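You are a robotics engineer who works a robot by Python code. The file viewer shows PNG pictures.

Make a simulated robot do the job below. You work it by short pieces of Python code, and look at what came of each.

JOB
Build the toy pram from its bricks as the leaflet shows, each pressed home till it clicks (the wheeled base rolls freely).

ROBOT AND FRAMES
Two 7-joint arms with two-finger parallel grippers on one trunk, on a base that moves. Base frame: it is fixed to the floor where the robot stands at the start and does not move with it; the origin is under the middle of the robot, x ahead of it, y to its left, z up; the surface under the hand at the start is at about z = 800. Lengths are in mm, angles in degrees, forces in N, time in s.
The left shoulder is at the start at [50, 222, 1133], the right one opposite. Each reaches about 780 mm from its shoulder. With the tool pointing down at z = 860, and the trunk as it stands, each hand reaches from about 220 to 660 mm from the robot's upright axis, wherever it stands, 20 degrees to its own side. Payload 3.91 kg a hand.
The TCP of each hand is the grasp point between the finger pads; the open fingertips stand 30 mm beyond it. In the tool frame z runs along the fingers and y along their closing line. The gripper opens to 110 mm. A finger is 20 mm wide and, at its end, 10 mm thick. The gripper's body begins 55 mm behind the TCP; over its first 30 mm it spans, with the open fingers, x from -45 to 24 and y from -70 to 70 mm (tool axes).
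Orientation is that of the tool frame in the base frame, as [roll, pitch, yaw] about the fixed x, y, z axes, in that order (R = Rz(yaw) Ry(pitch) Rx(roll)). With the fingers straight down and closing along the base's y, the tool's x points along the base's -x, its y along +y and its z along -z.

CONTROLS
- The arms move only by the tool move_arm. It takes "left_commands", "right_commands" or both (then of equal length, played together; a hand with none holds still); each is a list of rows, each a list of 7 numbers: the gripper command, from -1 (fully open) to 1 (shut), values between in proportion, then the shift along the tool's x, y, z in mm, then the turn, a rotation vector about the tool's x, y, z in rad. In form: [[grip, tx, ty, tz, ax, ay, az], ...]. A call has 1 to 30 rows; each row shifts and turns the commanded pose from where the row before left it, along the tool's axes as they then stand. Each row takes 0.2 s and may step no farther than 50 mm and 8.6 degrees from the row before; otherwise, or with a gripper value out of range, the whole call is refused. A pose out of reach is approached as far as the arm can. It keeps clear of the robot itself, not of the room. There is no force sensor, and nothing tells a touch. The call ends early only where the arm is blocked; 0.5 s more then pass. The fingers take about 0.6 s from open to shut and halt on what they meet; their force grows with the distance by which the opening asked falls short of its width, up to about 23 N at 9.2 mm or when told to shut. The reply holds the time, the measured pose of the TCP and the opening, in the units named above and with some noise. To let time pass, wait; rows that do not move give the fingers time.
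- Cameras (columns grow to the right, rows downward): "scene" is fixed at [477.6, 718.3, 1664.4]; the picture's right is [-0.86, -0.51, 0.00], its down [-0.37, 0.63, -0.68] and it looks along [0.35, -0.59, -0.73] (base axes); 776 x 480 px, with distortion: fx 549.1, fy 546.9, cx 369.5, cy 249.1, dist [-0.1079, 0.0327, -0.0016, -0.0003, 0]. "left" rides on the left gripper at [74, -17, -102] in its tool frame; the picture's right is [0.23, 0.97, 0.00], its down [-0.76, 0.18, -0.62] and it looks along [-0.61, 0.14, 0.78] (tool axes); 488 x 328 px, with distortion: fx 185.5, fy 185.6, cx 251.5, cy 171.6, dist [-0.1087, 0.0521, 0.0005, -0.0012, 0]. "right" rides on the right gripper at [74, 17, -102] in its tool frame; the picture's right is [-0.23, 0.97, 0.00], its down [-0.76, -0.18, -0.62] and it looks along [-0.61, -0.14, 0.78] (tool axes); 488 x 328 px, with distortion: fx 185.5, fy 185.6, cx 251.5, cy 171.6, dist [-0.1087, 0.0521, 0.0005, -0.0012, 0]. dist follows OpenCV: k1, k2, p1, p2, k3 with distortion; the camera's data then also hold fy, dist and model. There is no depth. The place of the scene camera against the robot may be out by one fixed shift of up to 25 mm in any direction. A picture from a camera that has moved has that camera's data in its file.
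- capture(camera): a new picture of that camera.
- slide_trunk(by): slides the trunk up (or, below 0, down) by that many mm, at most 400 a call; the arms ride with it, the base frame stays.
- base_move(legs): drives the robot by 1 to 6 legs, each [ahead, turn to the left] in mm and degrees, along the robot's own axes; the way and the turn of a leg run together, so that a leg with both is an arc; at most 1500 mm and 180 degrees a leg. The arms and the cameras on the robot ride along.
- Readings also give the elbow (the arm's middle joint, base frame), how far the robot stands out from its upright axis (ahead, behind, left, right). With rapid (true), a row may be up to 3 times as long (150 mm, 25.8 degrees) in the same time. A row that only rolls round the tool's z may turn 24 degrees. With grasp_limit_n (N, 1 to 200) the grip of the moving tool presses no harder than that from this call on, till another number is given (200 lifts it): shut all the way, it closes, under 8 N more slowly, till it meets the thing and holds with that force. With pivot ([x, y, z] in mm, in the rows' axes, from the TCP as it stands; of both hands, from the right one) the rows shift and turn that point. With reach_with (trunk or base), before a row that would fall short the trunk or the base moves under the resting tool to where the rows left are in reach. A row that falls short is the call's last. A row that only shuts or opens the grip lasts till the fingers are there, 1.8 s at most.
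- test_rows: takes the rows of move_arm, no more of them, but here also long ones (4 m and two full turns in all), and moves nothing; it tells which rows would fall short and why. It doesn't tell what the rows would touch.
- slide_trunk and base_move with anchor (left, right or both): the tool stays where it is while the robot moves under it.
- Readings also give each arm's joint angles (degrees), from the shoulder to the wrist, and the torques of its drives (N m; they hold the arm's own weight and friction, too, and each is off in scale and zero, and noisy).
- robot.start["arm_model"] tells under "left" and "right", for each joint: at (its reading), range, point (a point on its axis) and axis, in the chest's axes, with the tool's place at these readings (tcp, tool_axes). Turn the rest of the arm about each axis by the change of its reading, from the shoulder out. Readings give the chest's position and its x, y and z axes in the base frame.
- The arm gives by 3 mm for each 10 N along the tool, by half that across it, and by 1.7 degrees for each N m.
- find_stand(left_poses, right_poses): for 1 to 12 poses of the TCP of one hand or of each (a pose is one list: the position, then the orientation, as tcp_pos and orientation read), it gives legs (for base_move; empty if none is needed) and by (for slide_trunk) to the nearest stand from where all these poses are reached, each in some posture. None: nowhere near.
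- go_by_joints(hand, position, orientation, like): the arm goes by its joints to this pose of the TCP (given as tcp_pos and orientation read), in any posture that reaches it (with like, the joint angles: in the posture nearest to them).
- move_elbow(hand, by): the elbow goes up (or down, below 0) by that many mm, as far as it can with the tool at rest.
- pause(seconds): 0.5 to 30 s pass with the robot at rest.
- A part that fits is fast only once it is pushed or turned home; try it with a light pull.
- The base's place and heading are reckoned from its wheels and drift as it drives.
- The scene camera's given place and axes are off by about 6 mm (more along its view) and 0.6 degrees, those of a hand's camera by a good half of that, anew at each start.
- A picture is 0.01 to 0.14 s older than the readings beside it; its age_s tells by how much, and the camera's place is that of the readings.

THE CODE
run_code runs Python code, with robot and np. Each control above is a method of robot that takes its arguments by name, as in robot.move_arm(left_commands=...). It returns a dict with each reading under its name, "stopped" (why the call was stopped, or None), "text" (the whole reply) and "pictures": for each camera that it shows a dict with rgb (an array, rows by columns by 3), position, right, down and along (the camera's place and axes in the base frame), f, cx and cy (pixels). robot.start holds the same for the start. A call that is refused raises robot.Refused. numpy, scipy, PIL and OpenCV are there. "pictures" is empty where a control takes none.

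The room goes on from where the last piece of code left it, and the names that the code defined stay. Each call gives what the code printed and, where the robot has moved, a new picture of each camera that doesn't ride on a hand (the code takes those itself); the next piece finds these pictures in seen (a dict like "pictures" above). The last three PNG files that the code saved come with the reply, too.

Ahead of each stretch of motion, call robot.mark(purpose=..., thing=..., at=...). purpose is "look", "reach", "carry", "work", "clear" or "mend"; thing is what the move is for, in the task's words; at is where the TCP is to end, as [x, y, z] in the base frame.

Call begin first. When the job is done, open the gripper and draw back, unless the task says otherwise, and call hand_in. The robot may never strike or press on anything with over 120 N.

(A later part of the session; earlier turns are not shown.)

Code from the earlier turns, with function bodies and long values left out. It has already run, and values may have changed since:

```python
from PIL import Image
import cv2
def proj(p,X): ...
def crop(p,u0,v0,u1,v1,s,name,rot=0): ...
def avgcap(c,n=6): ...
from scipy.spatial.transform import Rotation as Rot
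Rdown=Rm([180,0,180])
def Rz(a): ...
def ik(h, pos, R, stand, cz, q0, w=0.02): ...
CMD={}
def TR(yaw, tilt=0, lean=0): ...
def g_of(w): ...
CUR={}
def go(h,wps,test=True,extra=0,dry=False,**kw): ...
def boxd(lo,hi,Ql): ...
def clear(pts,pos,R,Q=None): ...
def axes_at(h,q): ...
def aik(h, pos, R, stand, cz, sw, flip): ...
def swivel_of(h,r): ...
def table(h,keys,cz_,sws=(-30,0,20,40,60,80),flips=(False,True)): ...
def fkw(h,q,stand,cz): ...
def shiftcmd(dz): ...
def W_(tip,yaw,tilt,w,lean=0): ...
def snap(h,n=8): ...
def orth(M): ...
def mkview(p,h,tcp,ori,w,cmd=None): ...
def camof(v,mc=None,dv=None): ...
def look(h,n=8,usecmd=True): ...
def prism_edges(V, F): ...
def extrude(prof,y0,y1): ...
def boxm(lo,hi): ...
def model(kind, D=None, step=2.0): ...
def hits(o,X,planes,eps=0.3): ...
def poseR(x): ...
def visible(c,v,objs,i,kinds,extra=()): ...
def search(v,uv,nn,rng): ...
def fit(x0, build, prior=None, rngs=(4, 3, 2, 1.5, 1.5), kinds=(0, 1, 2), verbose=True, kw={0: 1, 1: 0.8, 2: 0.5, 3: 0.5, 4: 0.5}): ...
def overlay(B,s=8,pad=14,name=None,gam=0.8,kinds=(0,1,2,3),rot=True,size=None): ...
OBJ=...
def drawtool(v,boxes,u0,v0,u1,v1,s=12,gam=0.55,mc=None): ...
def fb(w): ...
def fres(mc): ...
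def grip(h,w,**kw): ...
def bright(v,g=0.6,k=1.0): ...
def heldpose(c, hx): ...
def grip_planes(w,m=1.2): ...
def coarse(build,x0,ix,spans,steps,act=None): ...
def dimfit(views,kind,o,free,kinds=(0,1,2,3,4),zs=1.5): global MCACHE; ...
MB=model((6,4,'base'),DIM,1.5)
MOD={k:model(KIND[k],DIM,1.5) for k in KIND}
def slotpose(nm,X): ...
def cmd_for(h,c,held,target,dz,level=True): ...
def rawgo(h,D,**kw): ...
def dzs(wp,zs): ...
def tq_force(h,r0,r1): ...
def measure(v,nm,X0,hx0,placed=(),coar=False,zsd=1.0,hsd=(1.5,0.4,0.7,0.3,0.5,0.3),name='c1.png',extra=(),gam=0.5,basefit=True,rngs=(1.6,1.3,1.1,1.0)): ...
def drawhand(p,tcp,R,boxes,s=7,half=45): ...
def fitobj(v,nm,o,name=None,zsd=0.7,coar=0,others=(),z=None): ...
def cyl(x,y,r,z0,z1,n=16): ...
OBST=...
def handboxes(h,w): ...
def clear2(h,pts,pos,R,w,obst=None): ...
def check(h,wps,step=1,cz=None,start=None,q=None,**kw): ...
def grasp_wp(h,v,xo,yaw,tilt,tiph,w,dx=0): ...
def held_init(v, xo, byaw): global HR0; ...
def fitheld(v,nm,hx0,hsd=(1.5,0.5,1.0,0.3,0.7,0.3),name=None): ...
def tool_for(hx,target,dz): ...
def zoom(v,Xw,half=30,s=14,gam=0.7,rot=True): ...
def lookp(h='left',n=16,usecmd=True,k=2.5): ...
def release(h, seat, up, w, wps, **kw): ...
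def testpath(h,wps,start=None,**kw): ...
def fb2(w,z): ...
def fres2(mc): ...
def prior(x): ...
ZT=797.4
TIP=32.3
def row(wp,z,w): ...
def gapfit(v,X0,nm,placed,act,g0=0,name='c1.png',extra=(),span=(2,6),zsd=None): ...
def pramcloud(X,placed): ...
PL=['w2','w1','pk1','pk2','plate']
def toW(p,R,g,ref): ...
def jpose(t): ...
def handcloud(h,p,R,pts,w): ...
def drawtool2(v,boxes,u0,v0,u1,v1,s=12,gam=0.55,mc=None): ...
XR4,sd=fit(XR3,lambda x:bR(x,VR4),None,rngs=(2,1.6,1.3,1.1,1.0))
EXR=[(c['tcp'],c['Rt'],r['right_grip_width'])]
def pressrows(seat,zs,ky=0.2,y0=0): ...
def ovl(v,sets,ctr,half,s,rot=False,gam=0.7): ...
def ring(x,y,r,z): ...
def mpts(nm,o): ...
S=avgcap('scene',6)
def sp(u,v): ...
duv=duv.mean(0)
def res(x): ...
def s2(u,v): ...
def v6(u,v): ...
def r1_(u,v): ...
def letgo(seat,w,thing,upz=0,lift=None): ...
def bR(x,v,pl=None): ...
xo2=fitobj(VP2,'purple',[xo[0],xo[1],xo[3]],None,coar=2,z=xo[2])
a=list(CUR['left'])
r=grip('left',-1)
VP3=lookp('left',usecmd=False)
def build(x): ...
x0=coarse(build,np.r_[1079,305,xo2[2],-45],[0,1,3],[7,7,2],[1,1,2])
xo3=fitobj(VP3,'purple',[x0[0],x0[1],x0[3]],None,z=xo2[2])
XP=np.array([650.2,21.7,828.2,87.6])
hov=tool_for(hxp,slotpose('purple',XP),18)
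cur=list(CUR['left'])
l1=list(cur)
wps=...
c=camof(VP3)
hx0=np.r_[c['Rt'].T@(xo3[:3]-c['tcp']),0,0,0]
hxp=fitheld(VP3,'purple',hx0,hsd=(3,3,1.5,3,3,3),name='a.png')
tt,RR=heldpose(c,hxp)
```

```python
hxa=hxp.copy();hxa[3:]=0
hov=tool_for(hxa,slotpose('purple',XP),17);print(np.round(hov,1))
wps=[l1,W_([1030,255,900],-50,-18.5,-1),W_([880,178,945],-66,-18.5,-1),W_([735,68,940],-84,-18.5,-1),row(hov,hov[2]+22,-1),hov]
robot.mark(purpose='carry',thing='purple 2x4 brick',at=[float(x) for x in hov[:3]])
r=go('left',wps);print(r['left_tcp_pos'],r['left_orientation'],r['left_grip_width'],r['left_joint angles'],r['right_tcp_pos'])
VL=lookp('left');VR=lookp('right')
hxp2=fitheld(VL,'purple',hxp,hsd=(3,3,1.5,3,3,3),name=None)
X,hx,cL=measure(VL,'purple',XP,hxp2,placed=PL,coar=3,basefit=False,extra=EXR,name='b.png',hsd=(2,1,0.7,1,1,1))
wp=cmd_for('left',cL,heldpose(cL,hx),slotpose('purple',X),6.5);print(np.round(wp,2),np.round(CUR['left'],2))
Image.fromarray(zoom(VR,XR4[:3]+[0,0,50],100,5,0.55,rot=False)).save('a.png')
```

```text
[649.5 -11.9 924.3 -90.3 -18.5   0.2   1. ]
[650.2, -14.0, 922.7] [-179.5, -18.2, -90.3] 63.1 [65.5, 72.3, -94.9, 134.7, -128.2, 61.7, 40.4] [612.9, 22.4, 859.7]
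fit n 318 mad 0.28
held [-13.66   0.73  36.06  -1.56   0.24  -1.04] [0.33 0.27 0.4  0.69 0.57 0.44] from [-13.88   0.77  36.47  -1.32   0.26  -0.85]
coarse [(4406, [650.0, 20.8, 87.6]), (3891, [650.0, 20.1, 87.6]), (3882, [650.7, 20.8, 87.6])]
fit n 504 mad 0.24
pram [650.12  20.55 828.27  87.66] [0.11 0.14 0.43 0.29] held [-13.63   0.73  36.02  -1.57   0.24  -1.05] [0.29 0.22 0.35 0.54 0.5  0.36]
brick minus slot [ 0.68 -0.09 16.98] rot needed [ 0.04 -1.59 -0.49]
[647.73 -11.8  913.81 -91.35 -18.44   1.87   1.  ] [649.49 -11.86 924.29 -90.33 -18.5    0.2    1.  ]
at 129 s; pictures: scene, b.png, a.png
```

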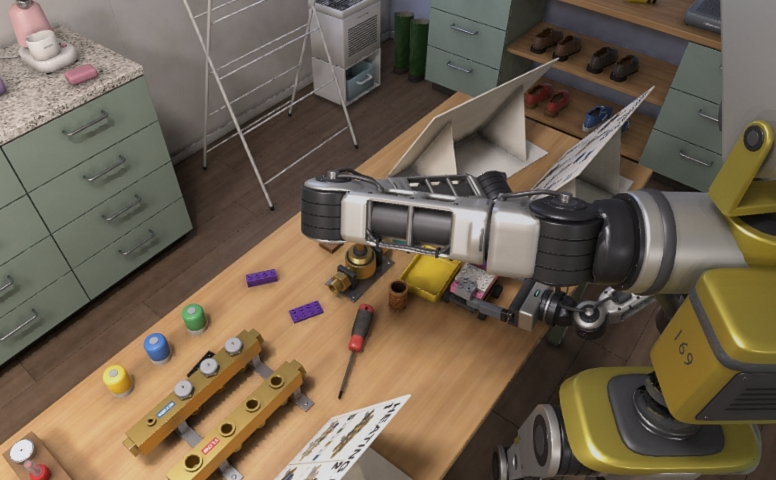

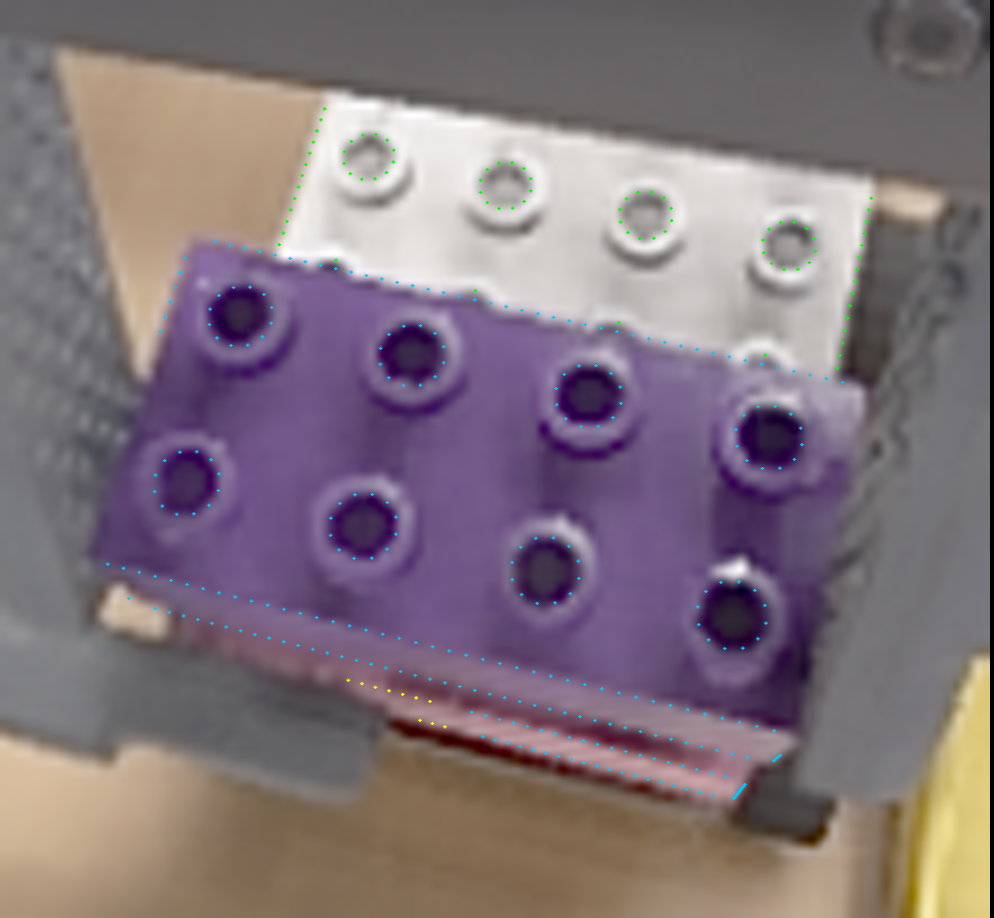

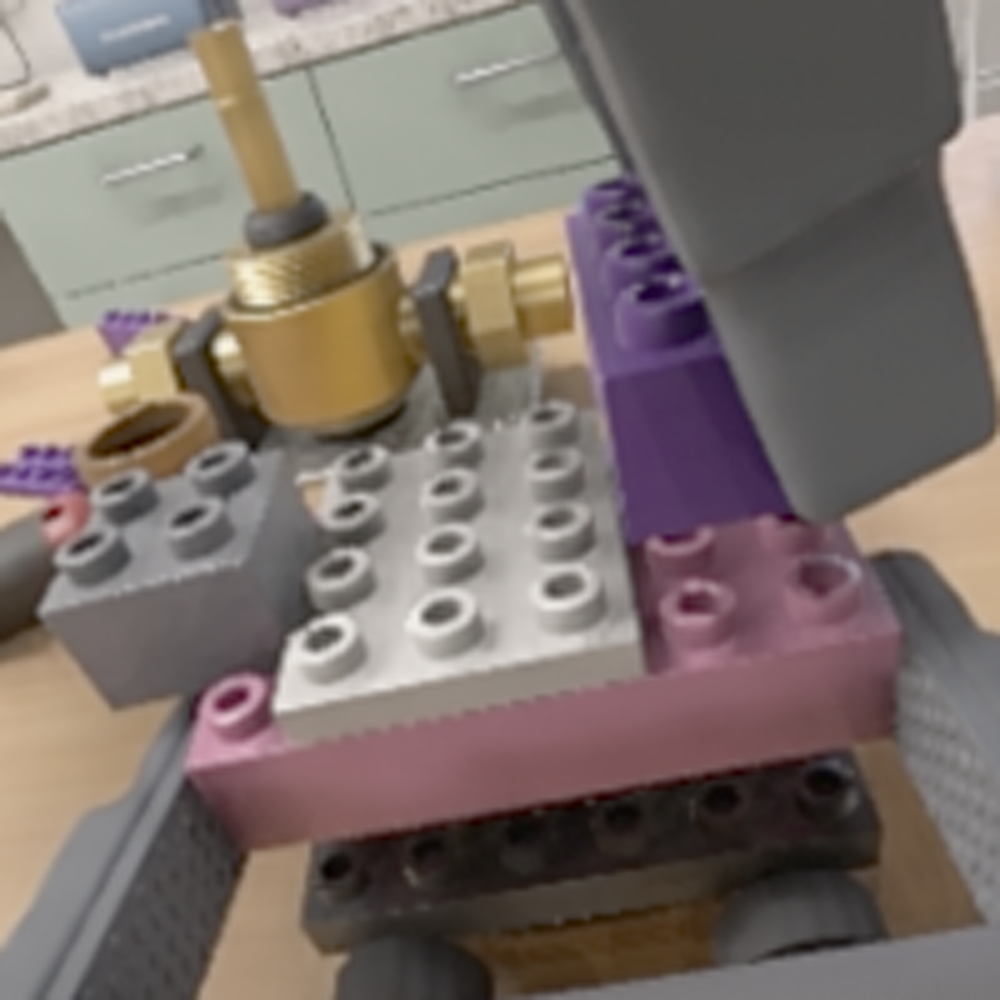

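```python
def relpose(nm,X,d):
    t,R=slotpose(nm,X);return t+d[:3],Rot.from_rotvec(np.radians(d[3:6])).as_matrix()@R
def both(VL,VR,nm,XL0,XR0,d0,placed=None,name='c1.png',rsd=(2,2,2),coar=True,size=760):
    placed=PL if placed is None else placed
    cl,cr=camof(VL),camof(VR);exl=[(cr['tcp'],cr['Rt'],VR['w'])];exr=[(cl['tcp'],cl['Rt'],VL['w'])]
    def build(x):
        out=[]
        for v,c,X,ex in [(VL,cl,x[:4],exl),(VR,cr,x[4:8],exr)]:
            objs=[(MB,X[:3]-[0,0,10],Rz(X[3]))]+[(MOD[p],)+slotpose(p,X) for p in placed]+[(MOD[nm],)+relpose(nm,X,x[8:14])]
            out.append((v,c,objs,list(range(1,len(objs))),ex))
        return out
    x0=np.r_[XL0,XR0,d0]
    if coar:
        x0=coarse(lambda x:build(x)[:1],x0,[0,1],[2,2],[.7,.7]);x0=coarse(lambda x:build(x)[1:],x0,[4,5,6],[1.4,1.4,1.4],[.7,.7,.7])
    x,sd=fit(x0,build,lambda x:np.r_[(x[11:14]-d0[3:])/np.array(rsd),(x[2]-XL0[2])/1.0,(x[8:11]-d0[:3])/3],rngs=(1.6,1.3,1.1,1.0))
    print('L',x[:4].round(2),'R',x[4:8].round(2),'\noffset',x[8:].round(2),sd[8:].round(2))
    if name:
        B=build(x);a=overlay(B[:1],size=size,kinds=(0,1,2,4),gam=0.55,pad=10);b=overlay(B[1:],size=size+100,kinds=(0,1,2,4),gam=0.55,pad=10,rot=False)
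        H=max(len(a),len(b));Image.fromarray(np.hstack([np.pad(t,((0,H-len(t)),(0,0),(0,0))) for t in (a,b)])).save(name)
    return x[:4],x[4:8],x[8:]
def d_from(cL,hx,nm,X):
    t,R=heldpose(cL,hx);tt,RR=slotpose(nm,X);return np.r_[t-tt,np.degrees(Rot.from_matrix(R@RR.T).as_rotvec())]
XL,XRr,d=both(VL,VR,'purple',X,XR4,d_from(cL,hx,'purple',X))
```

```text
coarse [(9268, [650.2, 20.6]), (8183, [649.5, 20.6]), (7688, [650.9, 20.6])]
coarse [(12438, [650.2, 20.4, 830.7]), (12057, [650.9, 20.4, 830.0]), (11408, [649.5, 20.4, 830.7])]
fit n 1424 mad 0.35
L [650.14  20.78 828.12  87.73] R [650.56  20.52 830.23  87.61] 
offset [ 0.95 -1.09 18.08 -1.4   0.96  0.28] [0.26 0.23 0.2  0.64 0.34 0.21]
at 129 s; pictures: c1.png
```

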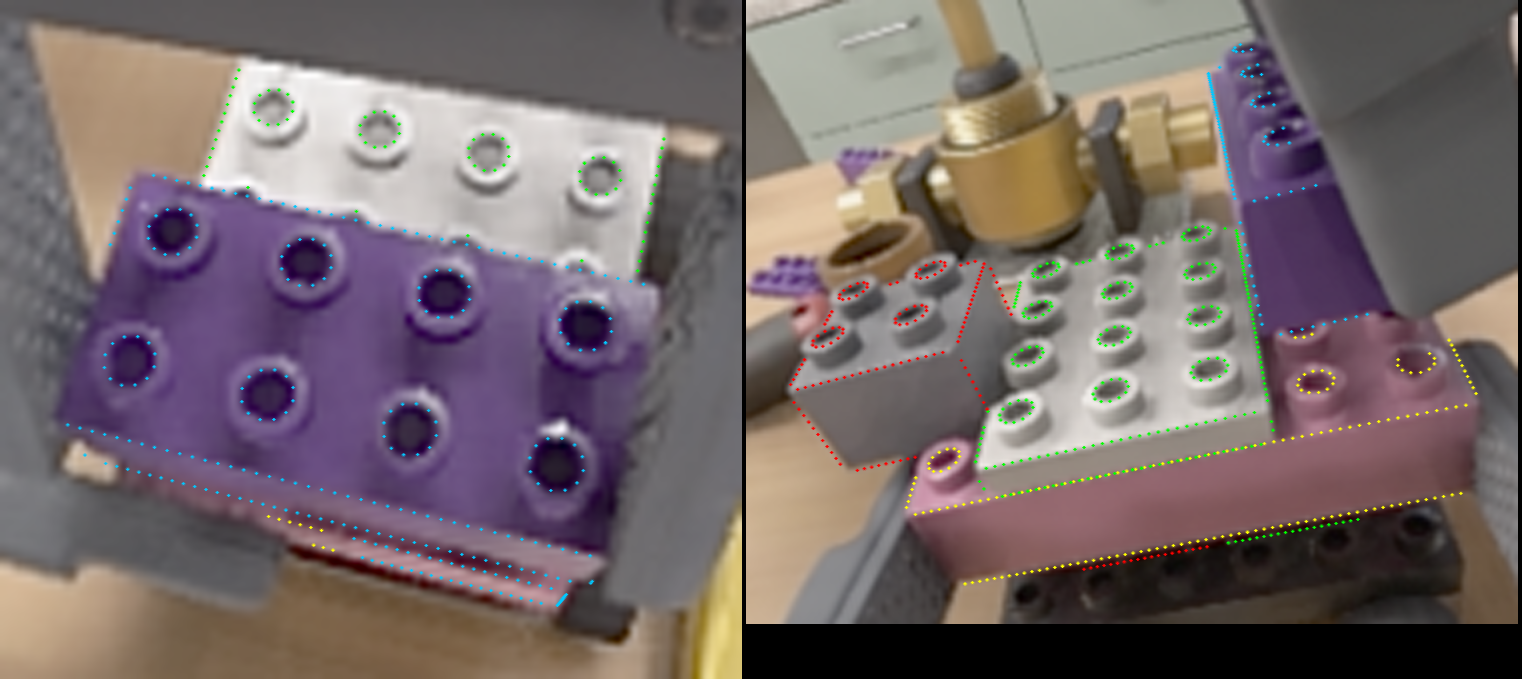

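```python
def cmd_d(VL,nm,X,d,goal):
    # move so that the measured offset d (6) becomes goal (3) and level
    c=camof(VL);t,R=relpose(nm,X,d);tt,RR=slotpose(nm,X)
    return cmd_for('left',c,(t,R),(tt+[goal[0],goal[1],0],RR),goal[2])
dd=np.array([0.85,-0.8,17.8,-0.5,1.2,0.35])
wp=cmd_d(VL,'purple',XL,dd,[0,-0.8,5.5]);print(np.round(wp,2))
robot.mark(purpose='carry',thing='purple 2x4 brick',at=[float(x) for x in wp[:3]])
r0=rawgo('left',dzs(wp,[6,2,0]))
VL=lookp('left');VR=lookp('right')
XL,XRr,d=both(VL,VR,'purple',XL,XRr,np.array([0,-0.8,5.5,0,0,0]),rsd=(1,1,1))
```

```text
brick minus slot [ 0.85  0.   17.8 ] rot needed [ 0.5  -1.2  -0.35]
[647.84 -12.19 911.97 -91.08 -17.99   1.45   1.  ]
cmd [647.8 -12.2 912.  -91.1 -18.    1.5] meas [648.0, -12.5, 911.2] [-178.1, -17.8, -91.3] w 63.1 tq [6.7, 2.44, 4.95, 2.82, -0.27, -0.24, 0.07]
coarse [(7617, [650.2, 21.6]), (6673, [649.5, 21.6]), (6265, [650.2, 22.3])]
coarse [(12072, [650.6, 20.5, 830.2]), (11289, [651.3, 20.5, 830.2]), (11158, [649.9, 20.5, 830.9])]
fit n 1264 mad 0.35
L [650.11  21.33 828.15  87.7 ] R [650.3   20.32 830.42  87.73] 
offset [ 0.2  -0.81  5.75 -1.2  -0.23 -0.02] [0.35 0.23 0.34 0.6  0.59 0.23]
at 130 s; pictures: scene, c1.png
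```

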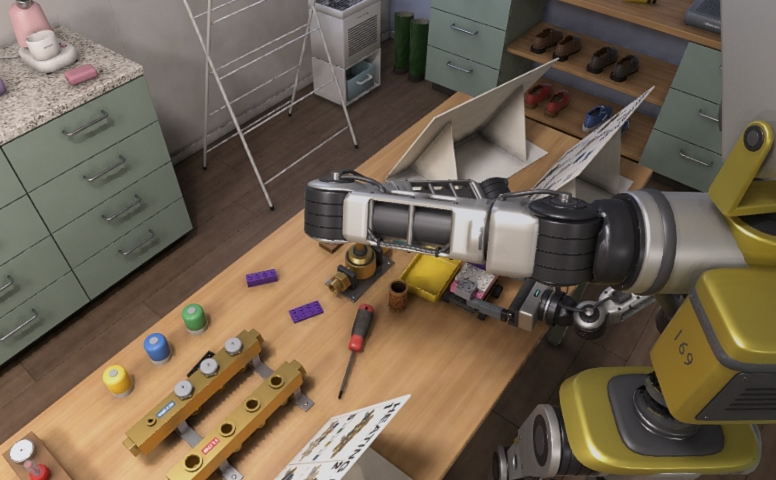

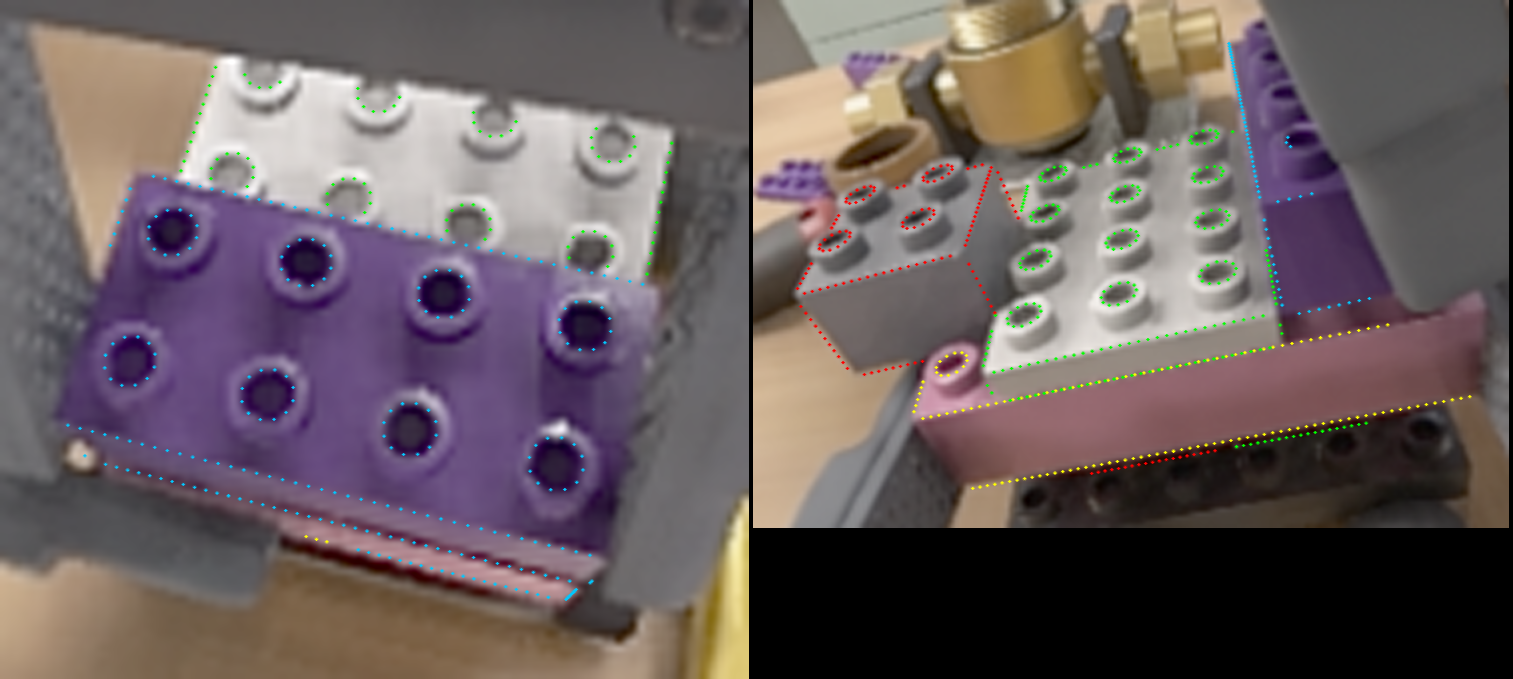

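```python
seat=list(CUR['left']);seat[0]-=0.2;seat[1]+=0.55;seat[2]-=5.7
robot.mark(purpose='work',thing='purple 2x4 brick (press home)',at=[float(x) for x in seat[:3]])
r1=rawgo('left',pressrows(seat,[3.5,0,-5,-9,-12],ky=0.1))
print('F left',tq_force('left',r0,r1).round(1),'F right',tq_force('right',r0,r1).round(1),r1['right_tcp_pos'],r1['right_orientation'])
VL=lookp('left',usecmd=False);VR=lookp('right')
XL2,XR2,d=both(VL,VR,'purple',XL,XRr,np.array([0,0,1.5,0,0,0]),rsd=(3,2,1))
Image.fromarray(zoom(VR,XRr[:3]+[-32,-30,44],36,12,0.5,rot=False)).save('a.png')
```

```text
cmd [647.6 -10.4 894.3 -91.1 -18.    1.5] meas [648.1, -14.0, 902.3] [-177.9, -18.5, -92.0] w 63.4 tq [0.44, 1.36, -0.65, 0.19, 0.87, 0.24, 0.24]
F left [ -1.9  -1.9 -22.4] F right [-1.3 -0.4  1.1] [612.5, 22.8, 859.6] [179.6, -79.9, -1.7]
coarse [(5684, [649.5, 19.3]), (5274, [649.5, 20.0]), (4997, [650.2, 20.0])]
coarse [(10771, [649.6, 21.0, 830.4]), (10287, [650.3, 21.7, 829.7]), (9939, [651.0, 21.7, 829.7])]
fit n 1190 mad 0.39
L [649.87  19.9  827.94  88.36] R [650.23  21.47 829.83  87.88] 
offset [-0.67  0.32  1.25  2.2  -0.6   0.26] [0.42 0.26 0.41 0.59 0.75 0.31]
at 131 s; pictures: scene, c1.png, a.png
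```

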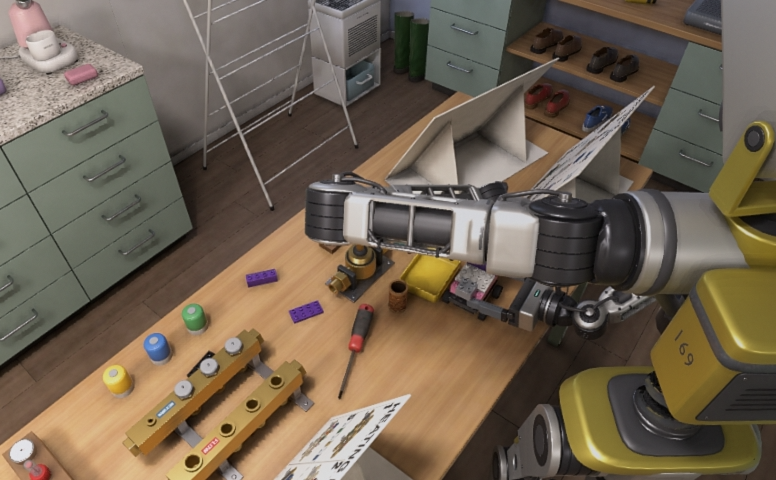

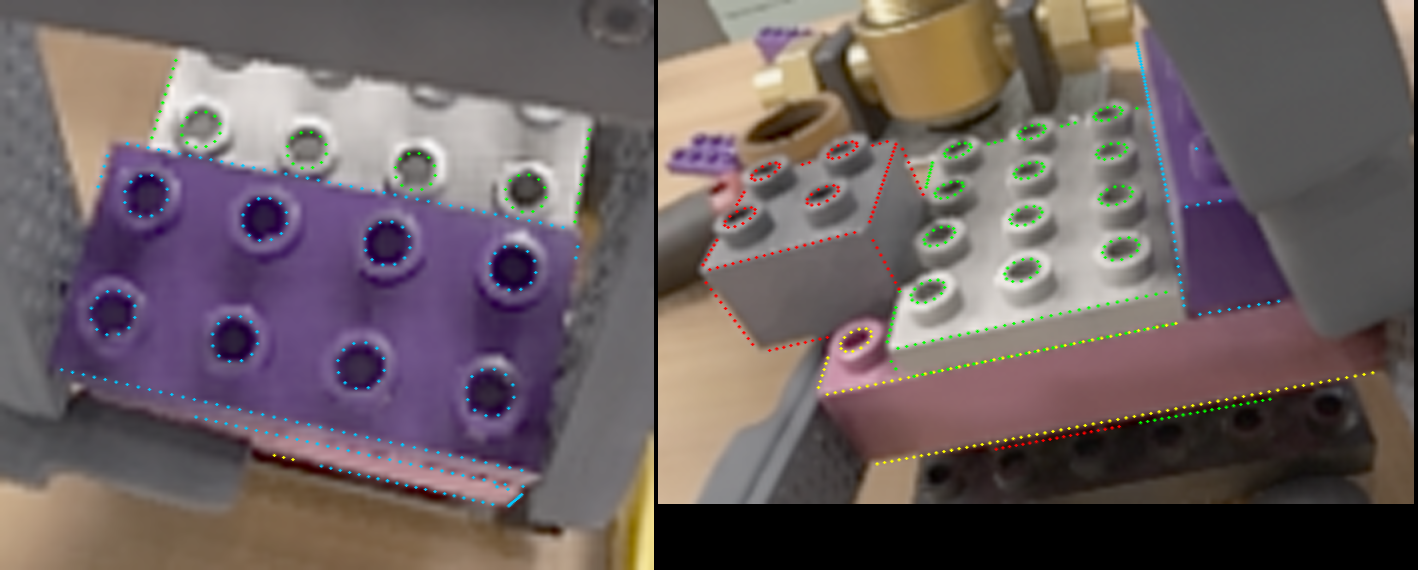

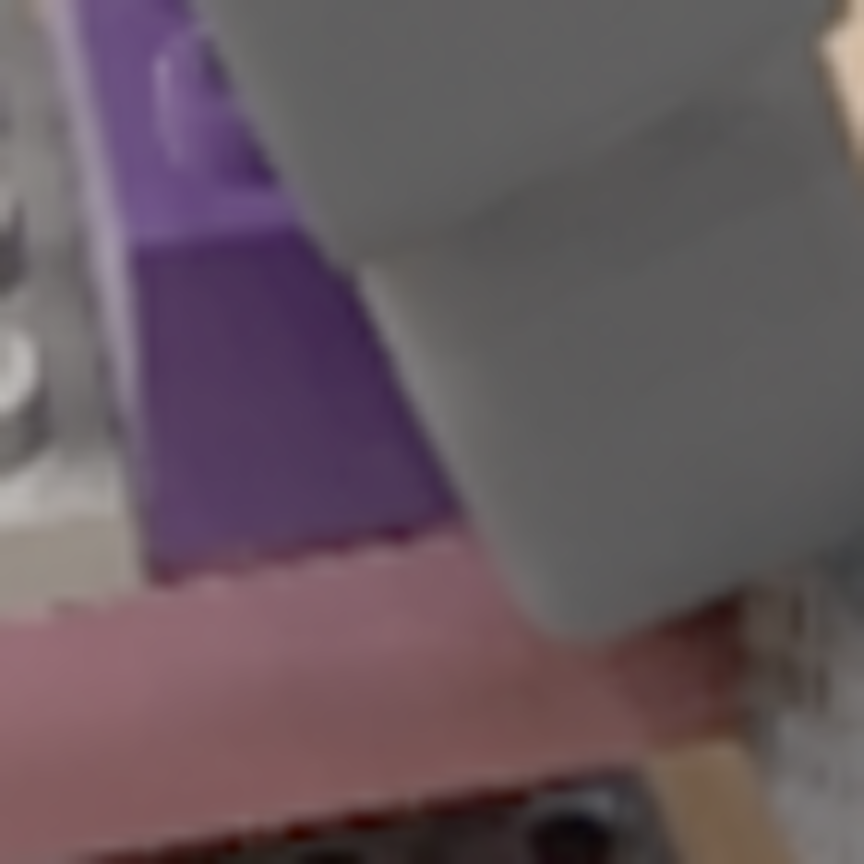

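```python
XP=np.array([650.1,21.5,828.2,87.7])
ctr=slotpose('purple',XP)[0];top=ctr[2]+19.2+3.9;print(ctr,top)
a=list(CUR['left']);a[1]=-13.2;a[2]=903.0
def tipwp(x,y,z,yaw=-92.3,tilt=0,w=-1): return list(np.array([x,y,z])-TIP*TR(yaw,tilt)[:,2])+[yaw,tilt,0,g_of(w) if w>=0 else 1.]
robot.mark(purpose='clear',thing='purple 2x4 brick',at=[648,-12,935])
b=row(a,903,76)
u1=row(a,922,76);u1[4]=-15
u2=tipwp(ctr[0],ctr[1]-3,top+9,-92,-8,70)
u3=tipwp(ctr[0],ctr[1]+1,top+9,-92.3,0,-1)
r=rawgo('left',[a,b,b,u1,u2,u3,u3,u3]);r0=r
VL=lookp('left');VR=lookp('right')
XL2,XR2,d=both(VL,VR,'purple',XP,XRr,np.array([0,0,1.3,1,0,0]),rsd=(3,2,1))
c=camof(VL);print('tip rel brick',c['tcp']+TIP*c['Rt'][:,2]-slotpose('purple',XL2)[0])
```

```text
[648.82 -10.47 868.3 ] 891.4000000000001
cmd [648.8  -9.5 932.7 -92.3   0.    0. ] meas [648.5, -11.3, 933.8] [-179.8, 0.3, -92.2] w 0.0 tq [8.54, 1.97, 4.98, 2.18, -0.16, -0.07, -0.06]
coarse [(5634, [650.2, 21.6]), (5230, [650.2, 20.9]), (5200, [650.9, 21.6])]
coarse [(12402, [651.0, 21.0, 829.7]), (12322, [650.3, 21.0, 830.4]), (11785, [651.7, 21.0, 829.7])]
fit n 1337 mad 0.39
L [650.64  21.87 828.03  87.94] R [650.3   20.77 830.19  87.62] 
offset [-0.37  0.3   1.57  3.33 -1.52 -0.31] [0.26 0.19 0.2  0.4  0.35 0.22]
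tip rel brick [-0.58 -0.35 33.25]
at 133 s; pictures: scene, c1.png
```

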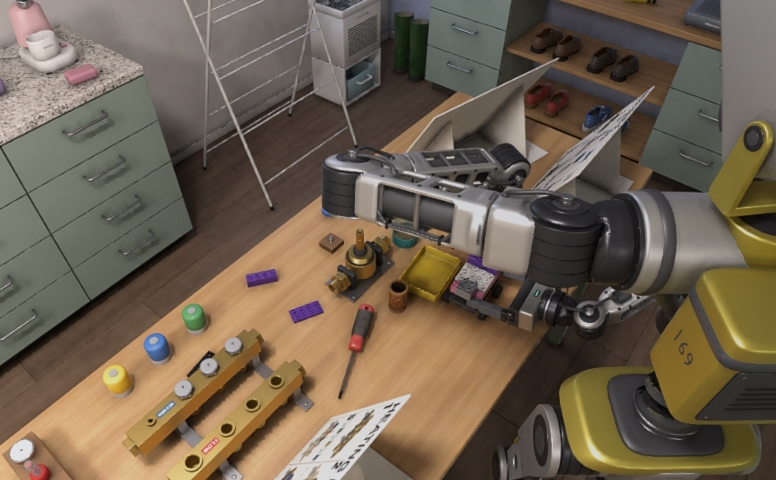

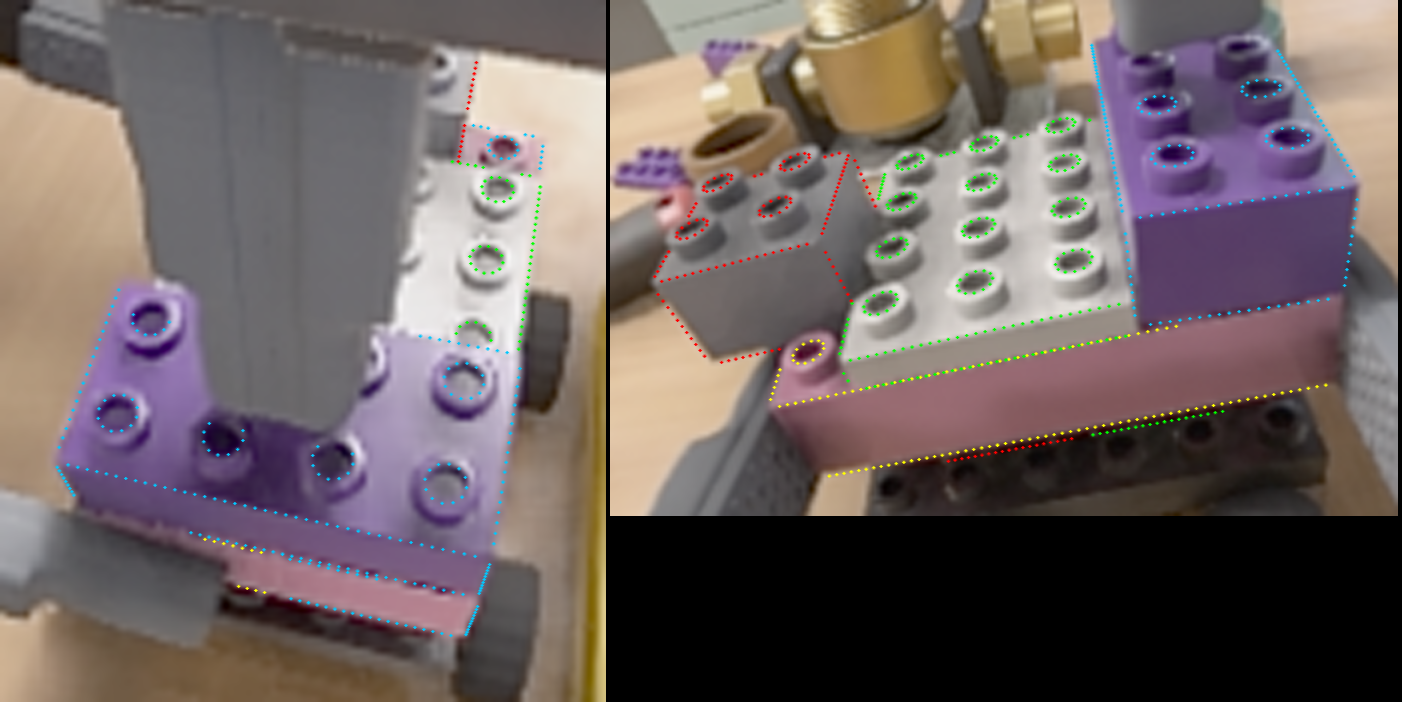

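```python
seat=list(CUR['left']);seat[0]+=0.8;seat[1]+=1.2;seat[2]-=10.15
robot.mark(purpose='work',thing='purple 2x4 brick (press home)',at=[float(x) for x in seat[:3]])
r1=rawgo('left',pressrows(seat,[3.5,-2,-8,-13,-17],ky=0.17))
print('F left',tq_force('left',r0,r1).round(1),'F right',tq_force('right',r0,r1).round(1),r1['right_tcp_pos'],r1['right_orientation'])
VL=lookp('left',usecmd=False);VR=lookp('right')
XL2,XR2,d=both(VL,VR,'purple',XP,XRr,np.array([0,0,0.7,1,0,0]),rsd=(3,2,1))
Image.fromarray(zoom(VR,XRr[:3]+[-32,-30,44],36,12,0.5,rot=False)).save('a.png')
```

```text
cmd [649.6  -5.4 905.6 -92.3   0.    0. ] meas [648.8, -10.3, 924.2] [-179.5, -0.3, -92.3] w 0.0 tq [-3.29, 0.8, -4.34, -2.79, -0.45, -0.72, -0.02]
F left [ -0.1  -5.1 -46.7] F right [-6.5  2.   3.3] [611.5, 19.7, 859.6] [179.8, -79.8, -2.3]
coarse [(6571, [650.2, 20.2]), (6384, [649.5, 20.2]), (6039, [650.2, 20.9])]
coarse [(12474, [651.0, 19.6, 829.7]), (11746, [650.3, 19.6, 830.4]), (11505, [651.7, 19.6, 829.0])]
fit n 1296 mad 0.37
L [649.96  20.17 828.41  87.78] R [650.51  19.43 829.97  87.54] 
offset [-0.07  0.08 -0.02  0.   -0.6  -0.08] [0.24 0.19 0.2  0.37 0.37 0.19]
at 135 s; pictures: scene, c1.png, a.png
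```

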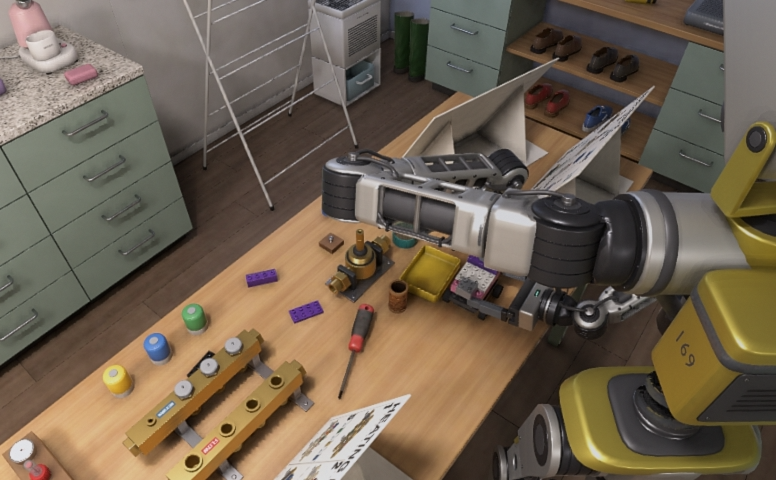

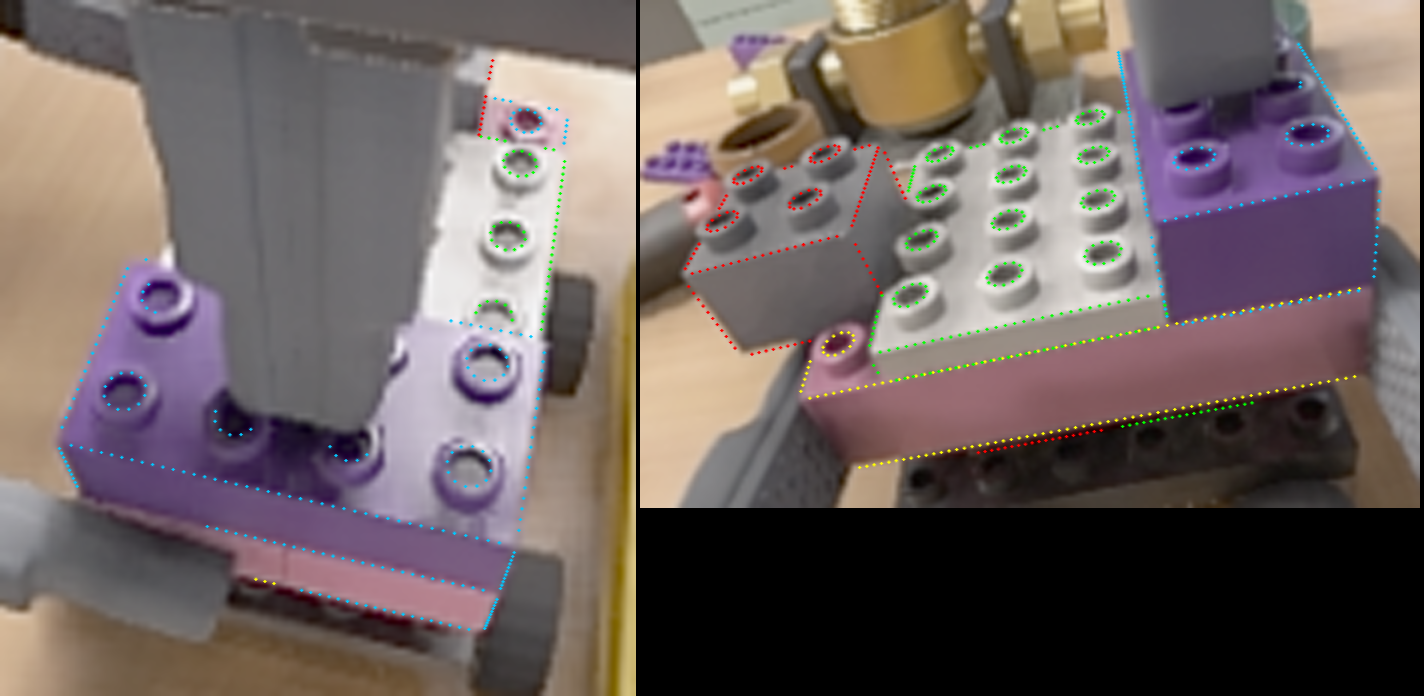

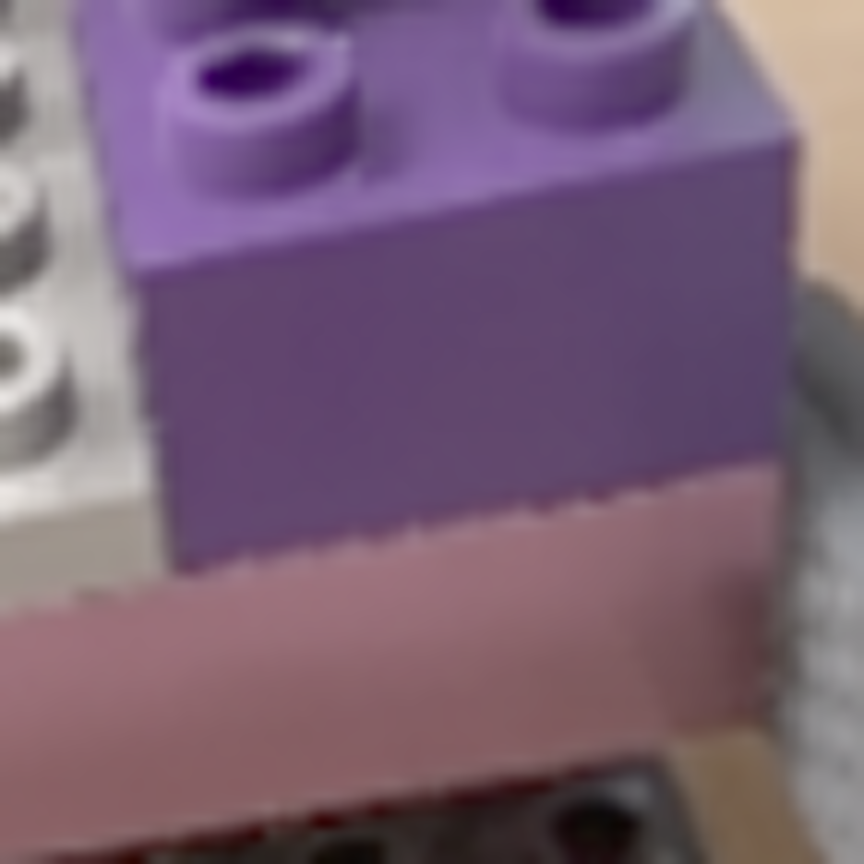

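```python
PL.append('purple');OBST['PRAM']=pramcloud(XP,PL)
o=OBJ['black'];yawb=o[2]-180
upb=list(seat);upb[2]+=22
wps=[upb,W_([745,85,945],-108,2,50),W_([880,190,950],-136,3,78),W_([1005,330,925],-166,4,78),W_([1023,432,ZT+57],yawb,4,78)]
q=check('left',wps+[W_([o[0],o[1],ZT+20],yawb,4,78),W_([o[0],o[1],ZT+4],yawb,4,78)],1,start=seat)
testpath('left',wps+[W_([o[0],o[1],ZT+4],yawb,4,78)])
```

```text
[650.  -8. 945. -92.   0.] [  74.   63.  -93.  128. -107.   81.   34.] e 0.0 elb [ 800.  233. 1188.] [('PRAM', 23), ('RH', 46)]
[676.  18. 964. -97.   1.] [  76.   72.  -92.  130. -103.   82.   23.] e 0.0 elb [ 798.  273. 1203.] [('PRAM', 43), ('RH', 79)]
[ 707.   49.  971. -102.    1.] [  77.   80.  -92.  130. -101.   81.    9.] e 0.0 elb [ 790.  316. 1214.] [('PRAM', 52), ('RH', 86)]
[ 740.   79.  975. -107.    2.] [  77.   88.  -92.  129. -100.   81.   -5.] e 0.0 elb [ 776.  353. 1224.] [('PRAM', 67), ('dirty', 86)]
[ 774.  108.  977. -114.    2.] [ 77.  94. -92. 126. -99.  80. -21.] e 0.0 elb [ 761.  382. 1231.] [('tap', 65), ('dirty', 87)]
[ 809.  134.  978. -121.    3.] [ 77.  99. -91. 121. -97.  79. -38.] e 0.0 elb [ 748.  401. 1237.] [('tap', 41), ('dirty', 89)]
[ 845.  160.  980. -128.    3.] [ 77. 102. -91. 115. -96.  78. -55.] e 0.0 elb [ 739.  414. 1240.] [('tap', 38), ('dirty', 107)]
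[ 879.  189.  980. -136.    3.] [ 77. 105. -92. 108. -94.  76. -71.] e 0.0 elb [ 731.  423. 1243.] [('tap', 64), ('screw', 129)]
[ 912.  218.  978. -143.    3.] [ 77. 106. -92. 101. -93.  75. -87.] e 0.0 elb [ 727.  428. 1244.] [('tap', 92), ('manif', 111)]
[ 944.  248.  974. -150.    4.] [  77.  106.  -94.   92.  -91.   73. -103.] e 0.0 elb [ 727.  428. 1244.] [('manif', 83), ('tap', 110)]
[ 974.  280.  968. -157.    4.] [  77.  105.  -96.   83.  -88.   71. -119.] e 0.0 elb [ 730.  424. 1242.] [('manif', 63), ('heat', 132)]
[ 998.  316.  959. -164.    4.] [  78.  104.  -99.   73.  -84.   68. -136.] e 0.0 elb [ 733.  421. 1239.] [('manif', 50), ('green', 107)]
[1009.  357.  945. -169.    4.] [  79.  103. -104.   65.  -78.   65. -150.] e 0.0 elb [ 734.  420. 1236.] [('manif', 38), ('green', 88)]
[1016.  395.  924. -174.    4.] [  80.  101. -113.   55.  -69.   61. -165.] e 0.0 elb [ 740.  413. 1230.] [('manif', 39), ('green', 59)]
[1021.  427.  895. -177.    4.] [ 125.  108. -139.   48.  -90.   67. -170.] e 8.6 elb [ 726.  421. 1173.] [('manif', 36), ('green', 37)]
[1011.  437.  853. -177.    4.] [ 136.  113. -145.   48.  -98.   65. -170.] e 14.3 elb [ 714.  423. 1143.] [('manif', 15), ('green', 42)]
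[1011.  437.  831. -177.    4.] [ 144.  118. -145.   47. -107.   66. -170.] e 19.3 elb [ 706.  418. 1118.] [('manif', 8), ('green', 42)]
18 left hand would fall short: row 16, 17 (row 16: joint 7 at its end (1 is at the shoulder); short by 7.0 mm and 0.0 degrees; another posture of the arm reaches the last pose; with reach_with the robot looks for a place from which the rows are in reach)
at 135 s; pictures: scene
```

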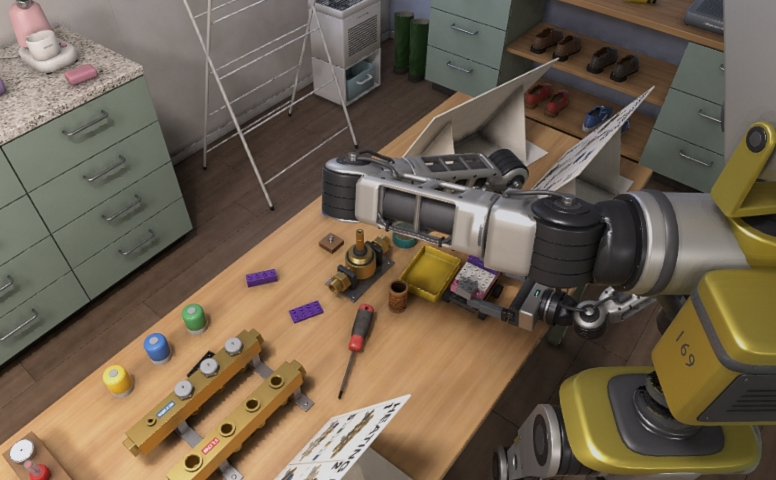

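```python
im=np.array(Image.open('c.png').convert('RGB'));c=camof(VP3)
im=(255*(im/255)**0.6).astype(np.uint8)
for k,(lo,hi) in enumerate([handboxes('left',63)[i] for i in (0,1,4,5)]):
    for a,b,_,_ in boxm(lo,hi)[0]:
        Q=proj(S,c['tcp']+np.linspace(a,b,16)@c['Rt'].T)+duv
        for q in Q: cv2.circle(im,tuple((((q-[170,255]+.5)*8-.5)*16).astype(int).tolist()),20,[(255,0,0),(0,255,255),(255,255,0),(255,255,0)][k],-1,cv2.LINE_AA,4)
Image.fromarray(im[:560,:700]).resize((1260,1008),Image.BICUBIC).save('a.png')
Image.fromarray((255*(np.array(Image.open('c.png').convert('RGB'))/255)**0.5).astype(np.uint8)[150:500,150:600]).resize((1125,875),Image.BICUBIC).save('b.png')
o=OBJ['black']
for t,dx in [(0,0),(0,3),(-2,4),(-3,5)]:
    wps=[upb,W_([745,85,945],-78,0,50),W_([880,190,950],-45,0,78),W_([1005,330,925],-8,t,78),W_([o[0]+dx,o[1],ZT+40],o[2],t,78),W_([o[0]+dx,o[1],ZT+4],o[2],t,78)]
    R=TR(o[2],t);print(t,dx,np.linalg.norm(np.array(wps[-1][:3])-190*R[:,2]-[507.5,227.6,1230.2]).round(),end=' ');testpath('left',wps)
```

```text
0 0 585.0 18 every row is in reach
0 3 588.0 18 every row is in reach
-2 4 582.0 18 every row is in reach
-3 5 580.0 18 every row is in reach
at 135 s; pictures: scene, a.png, b.png
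```

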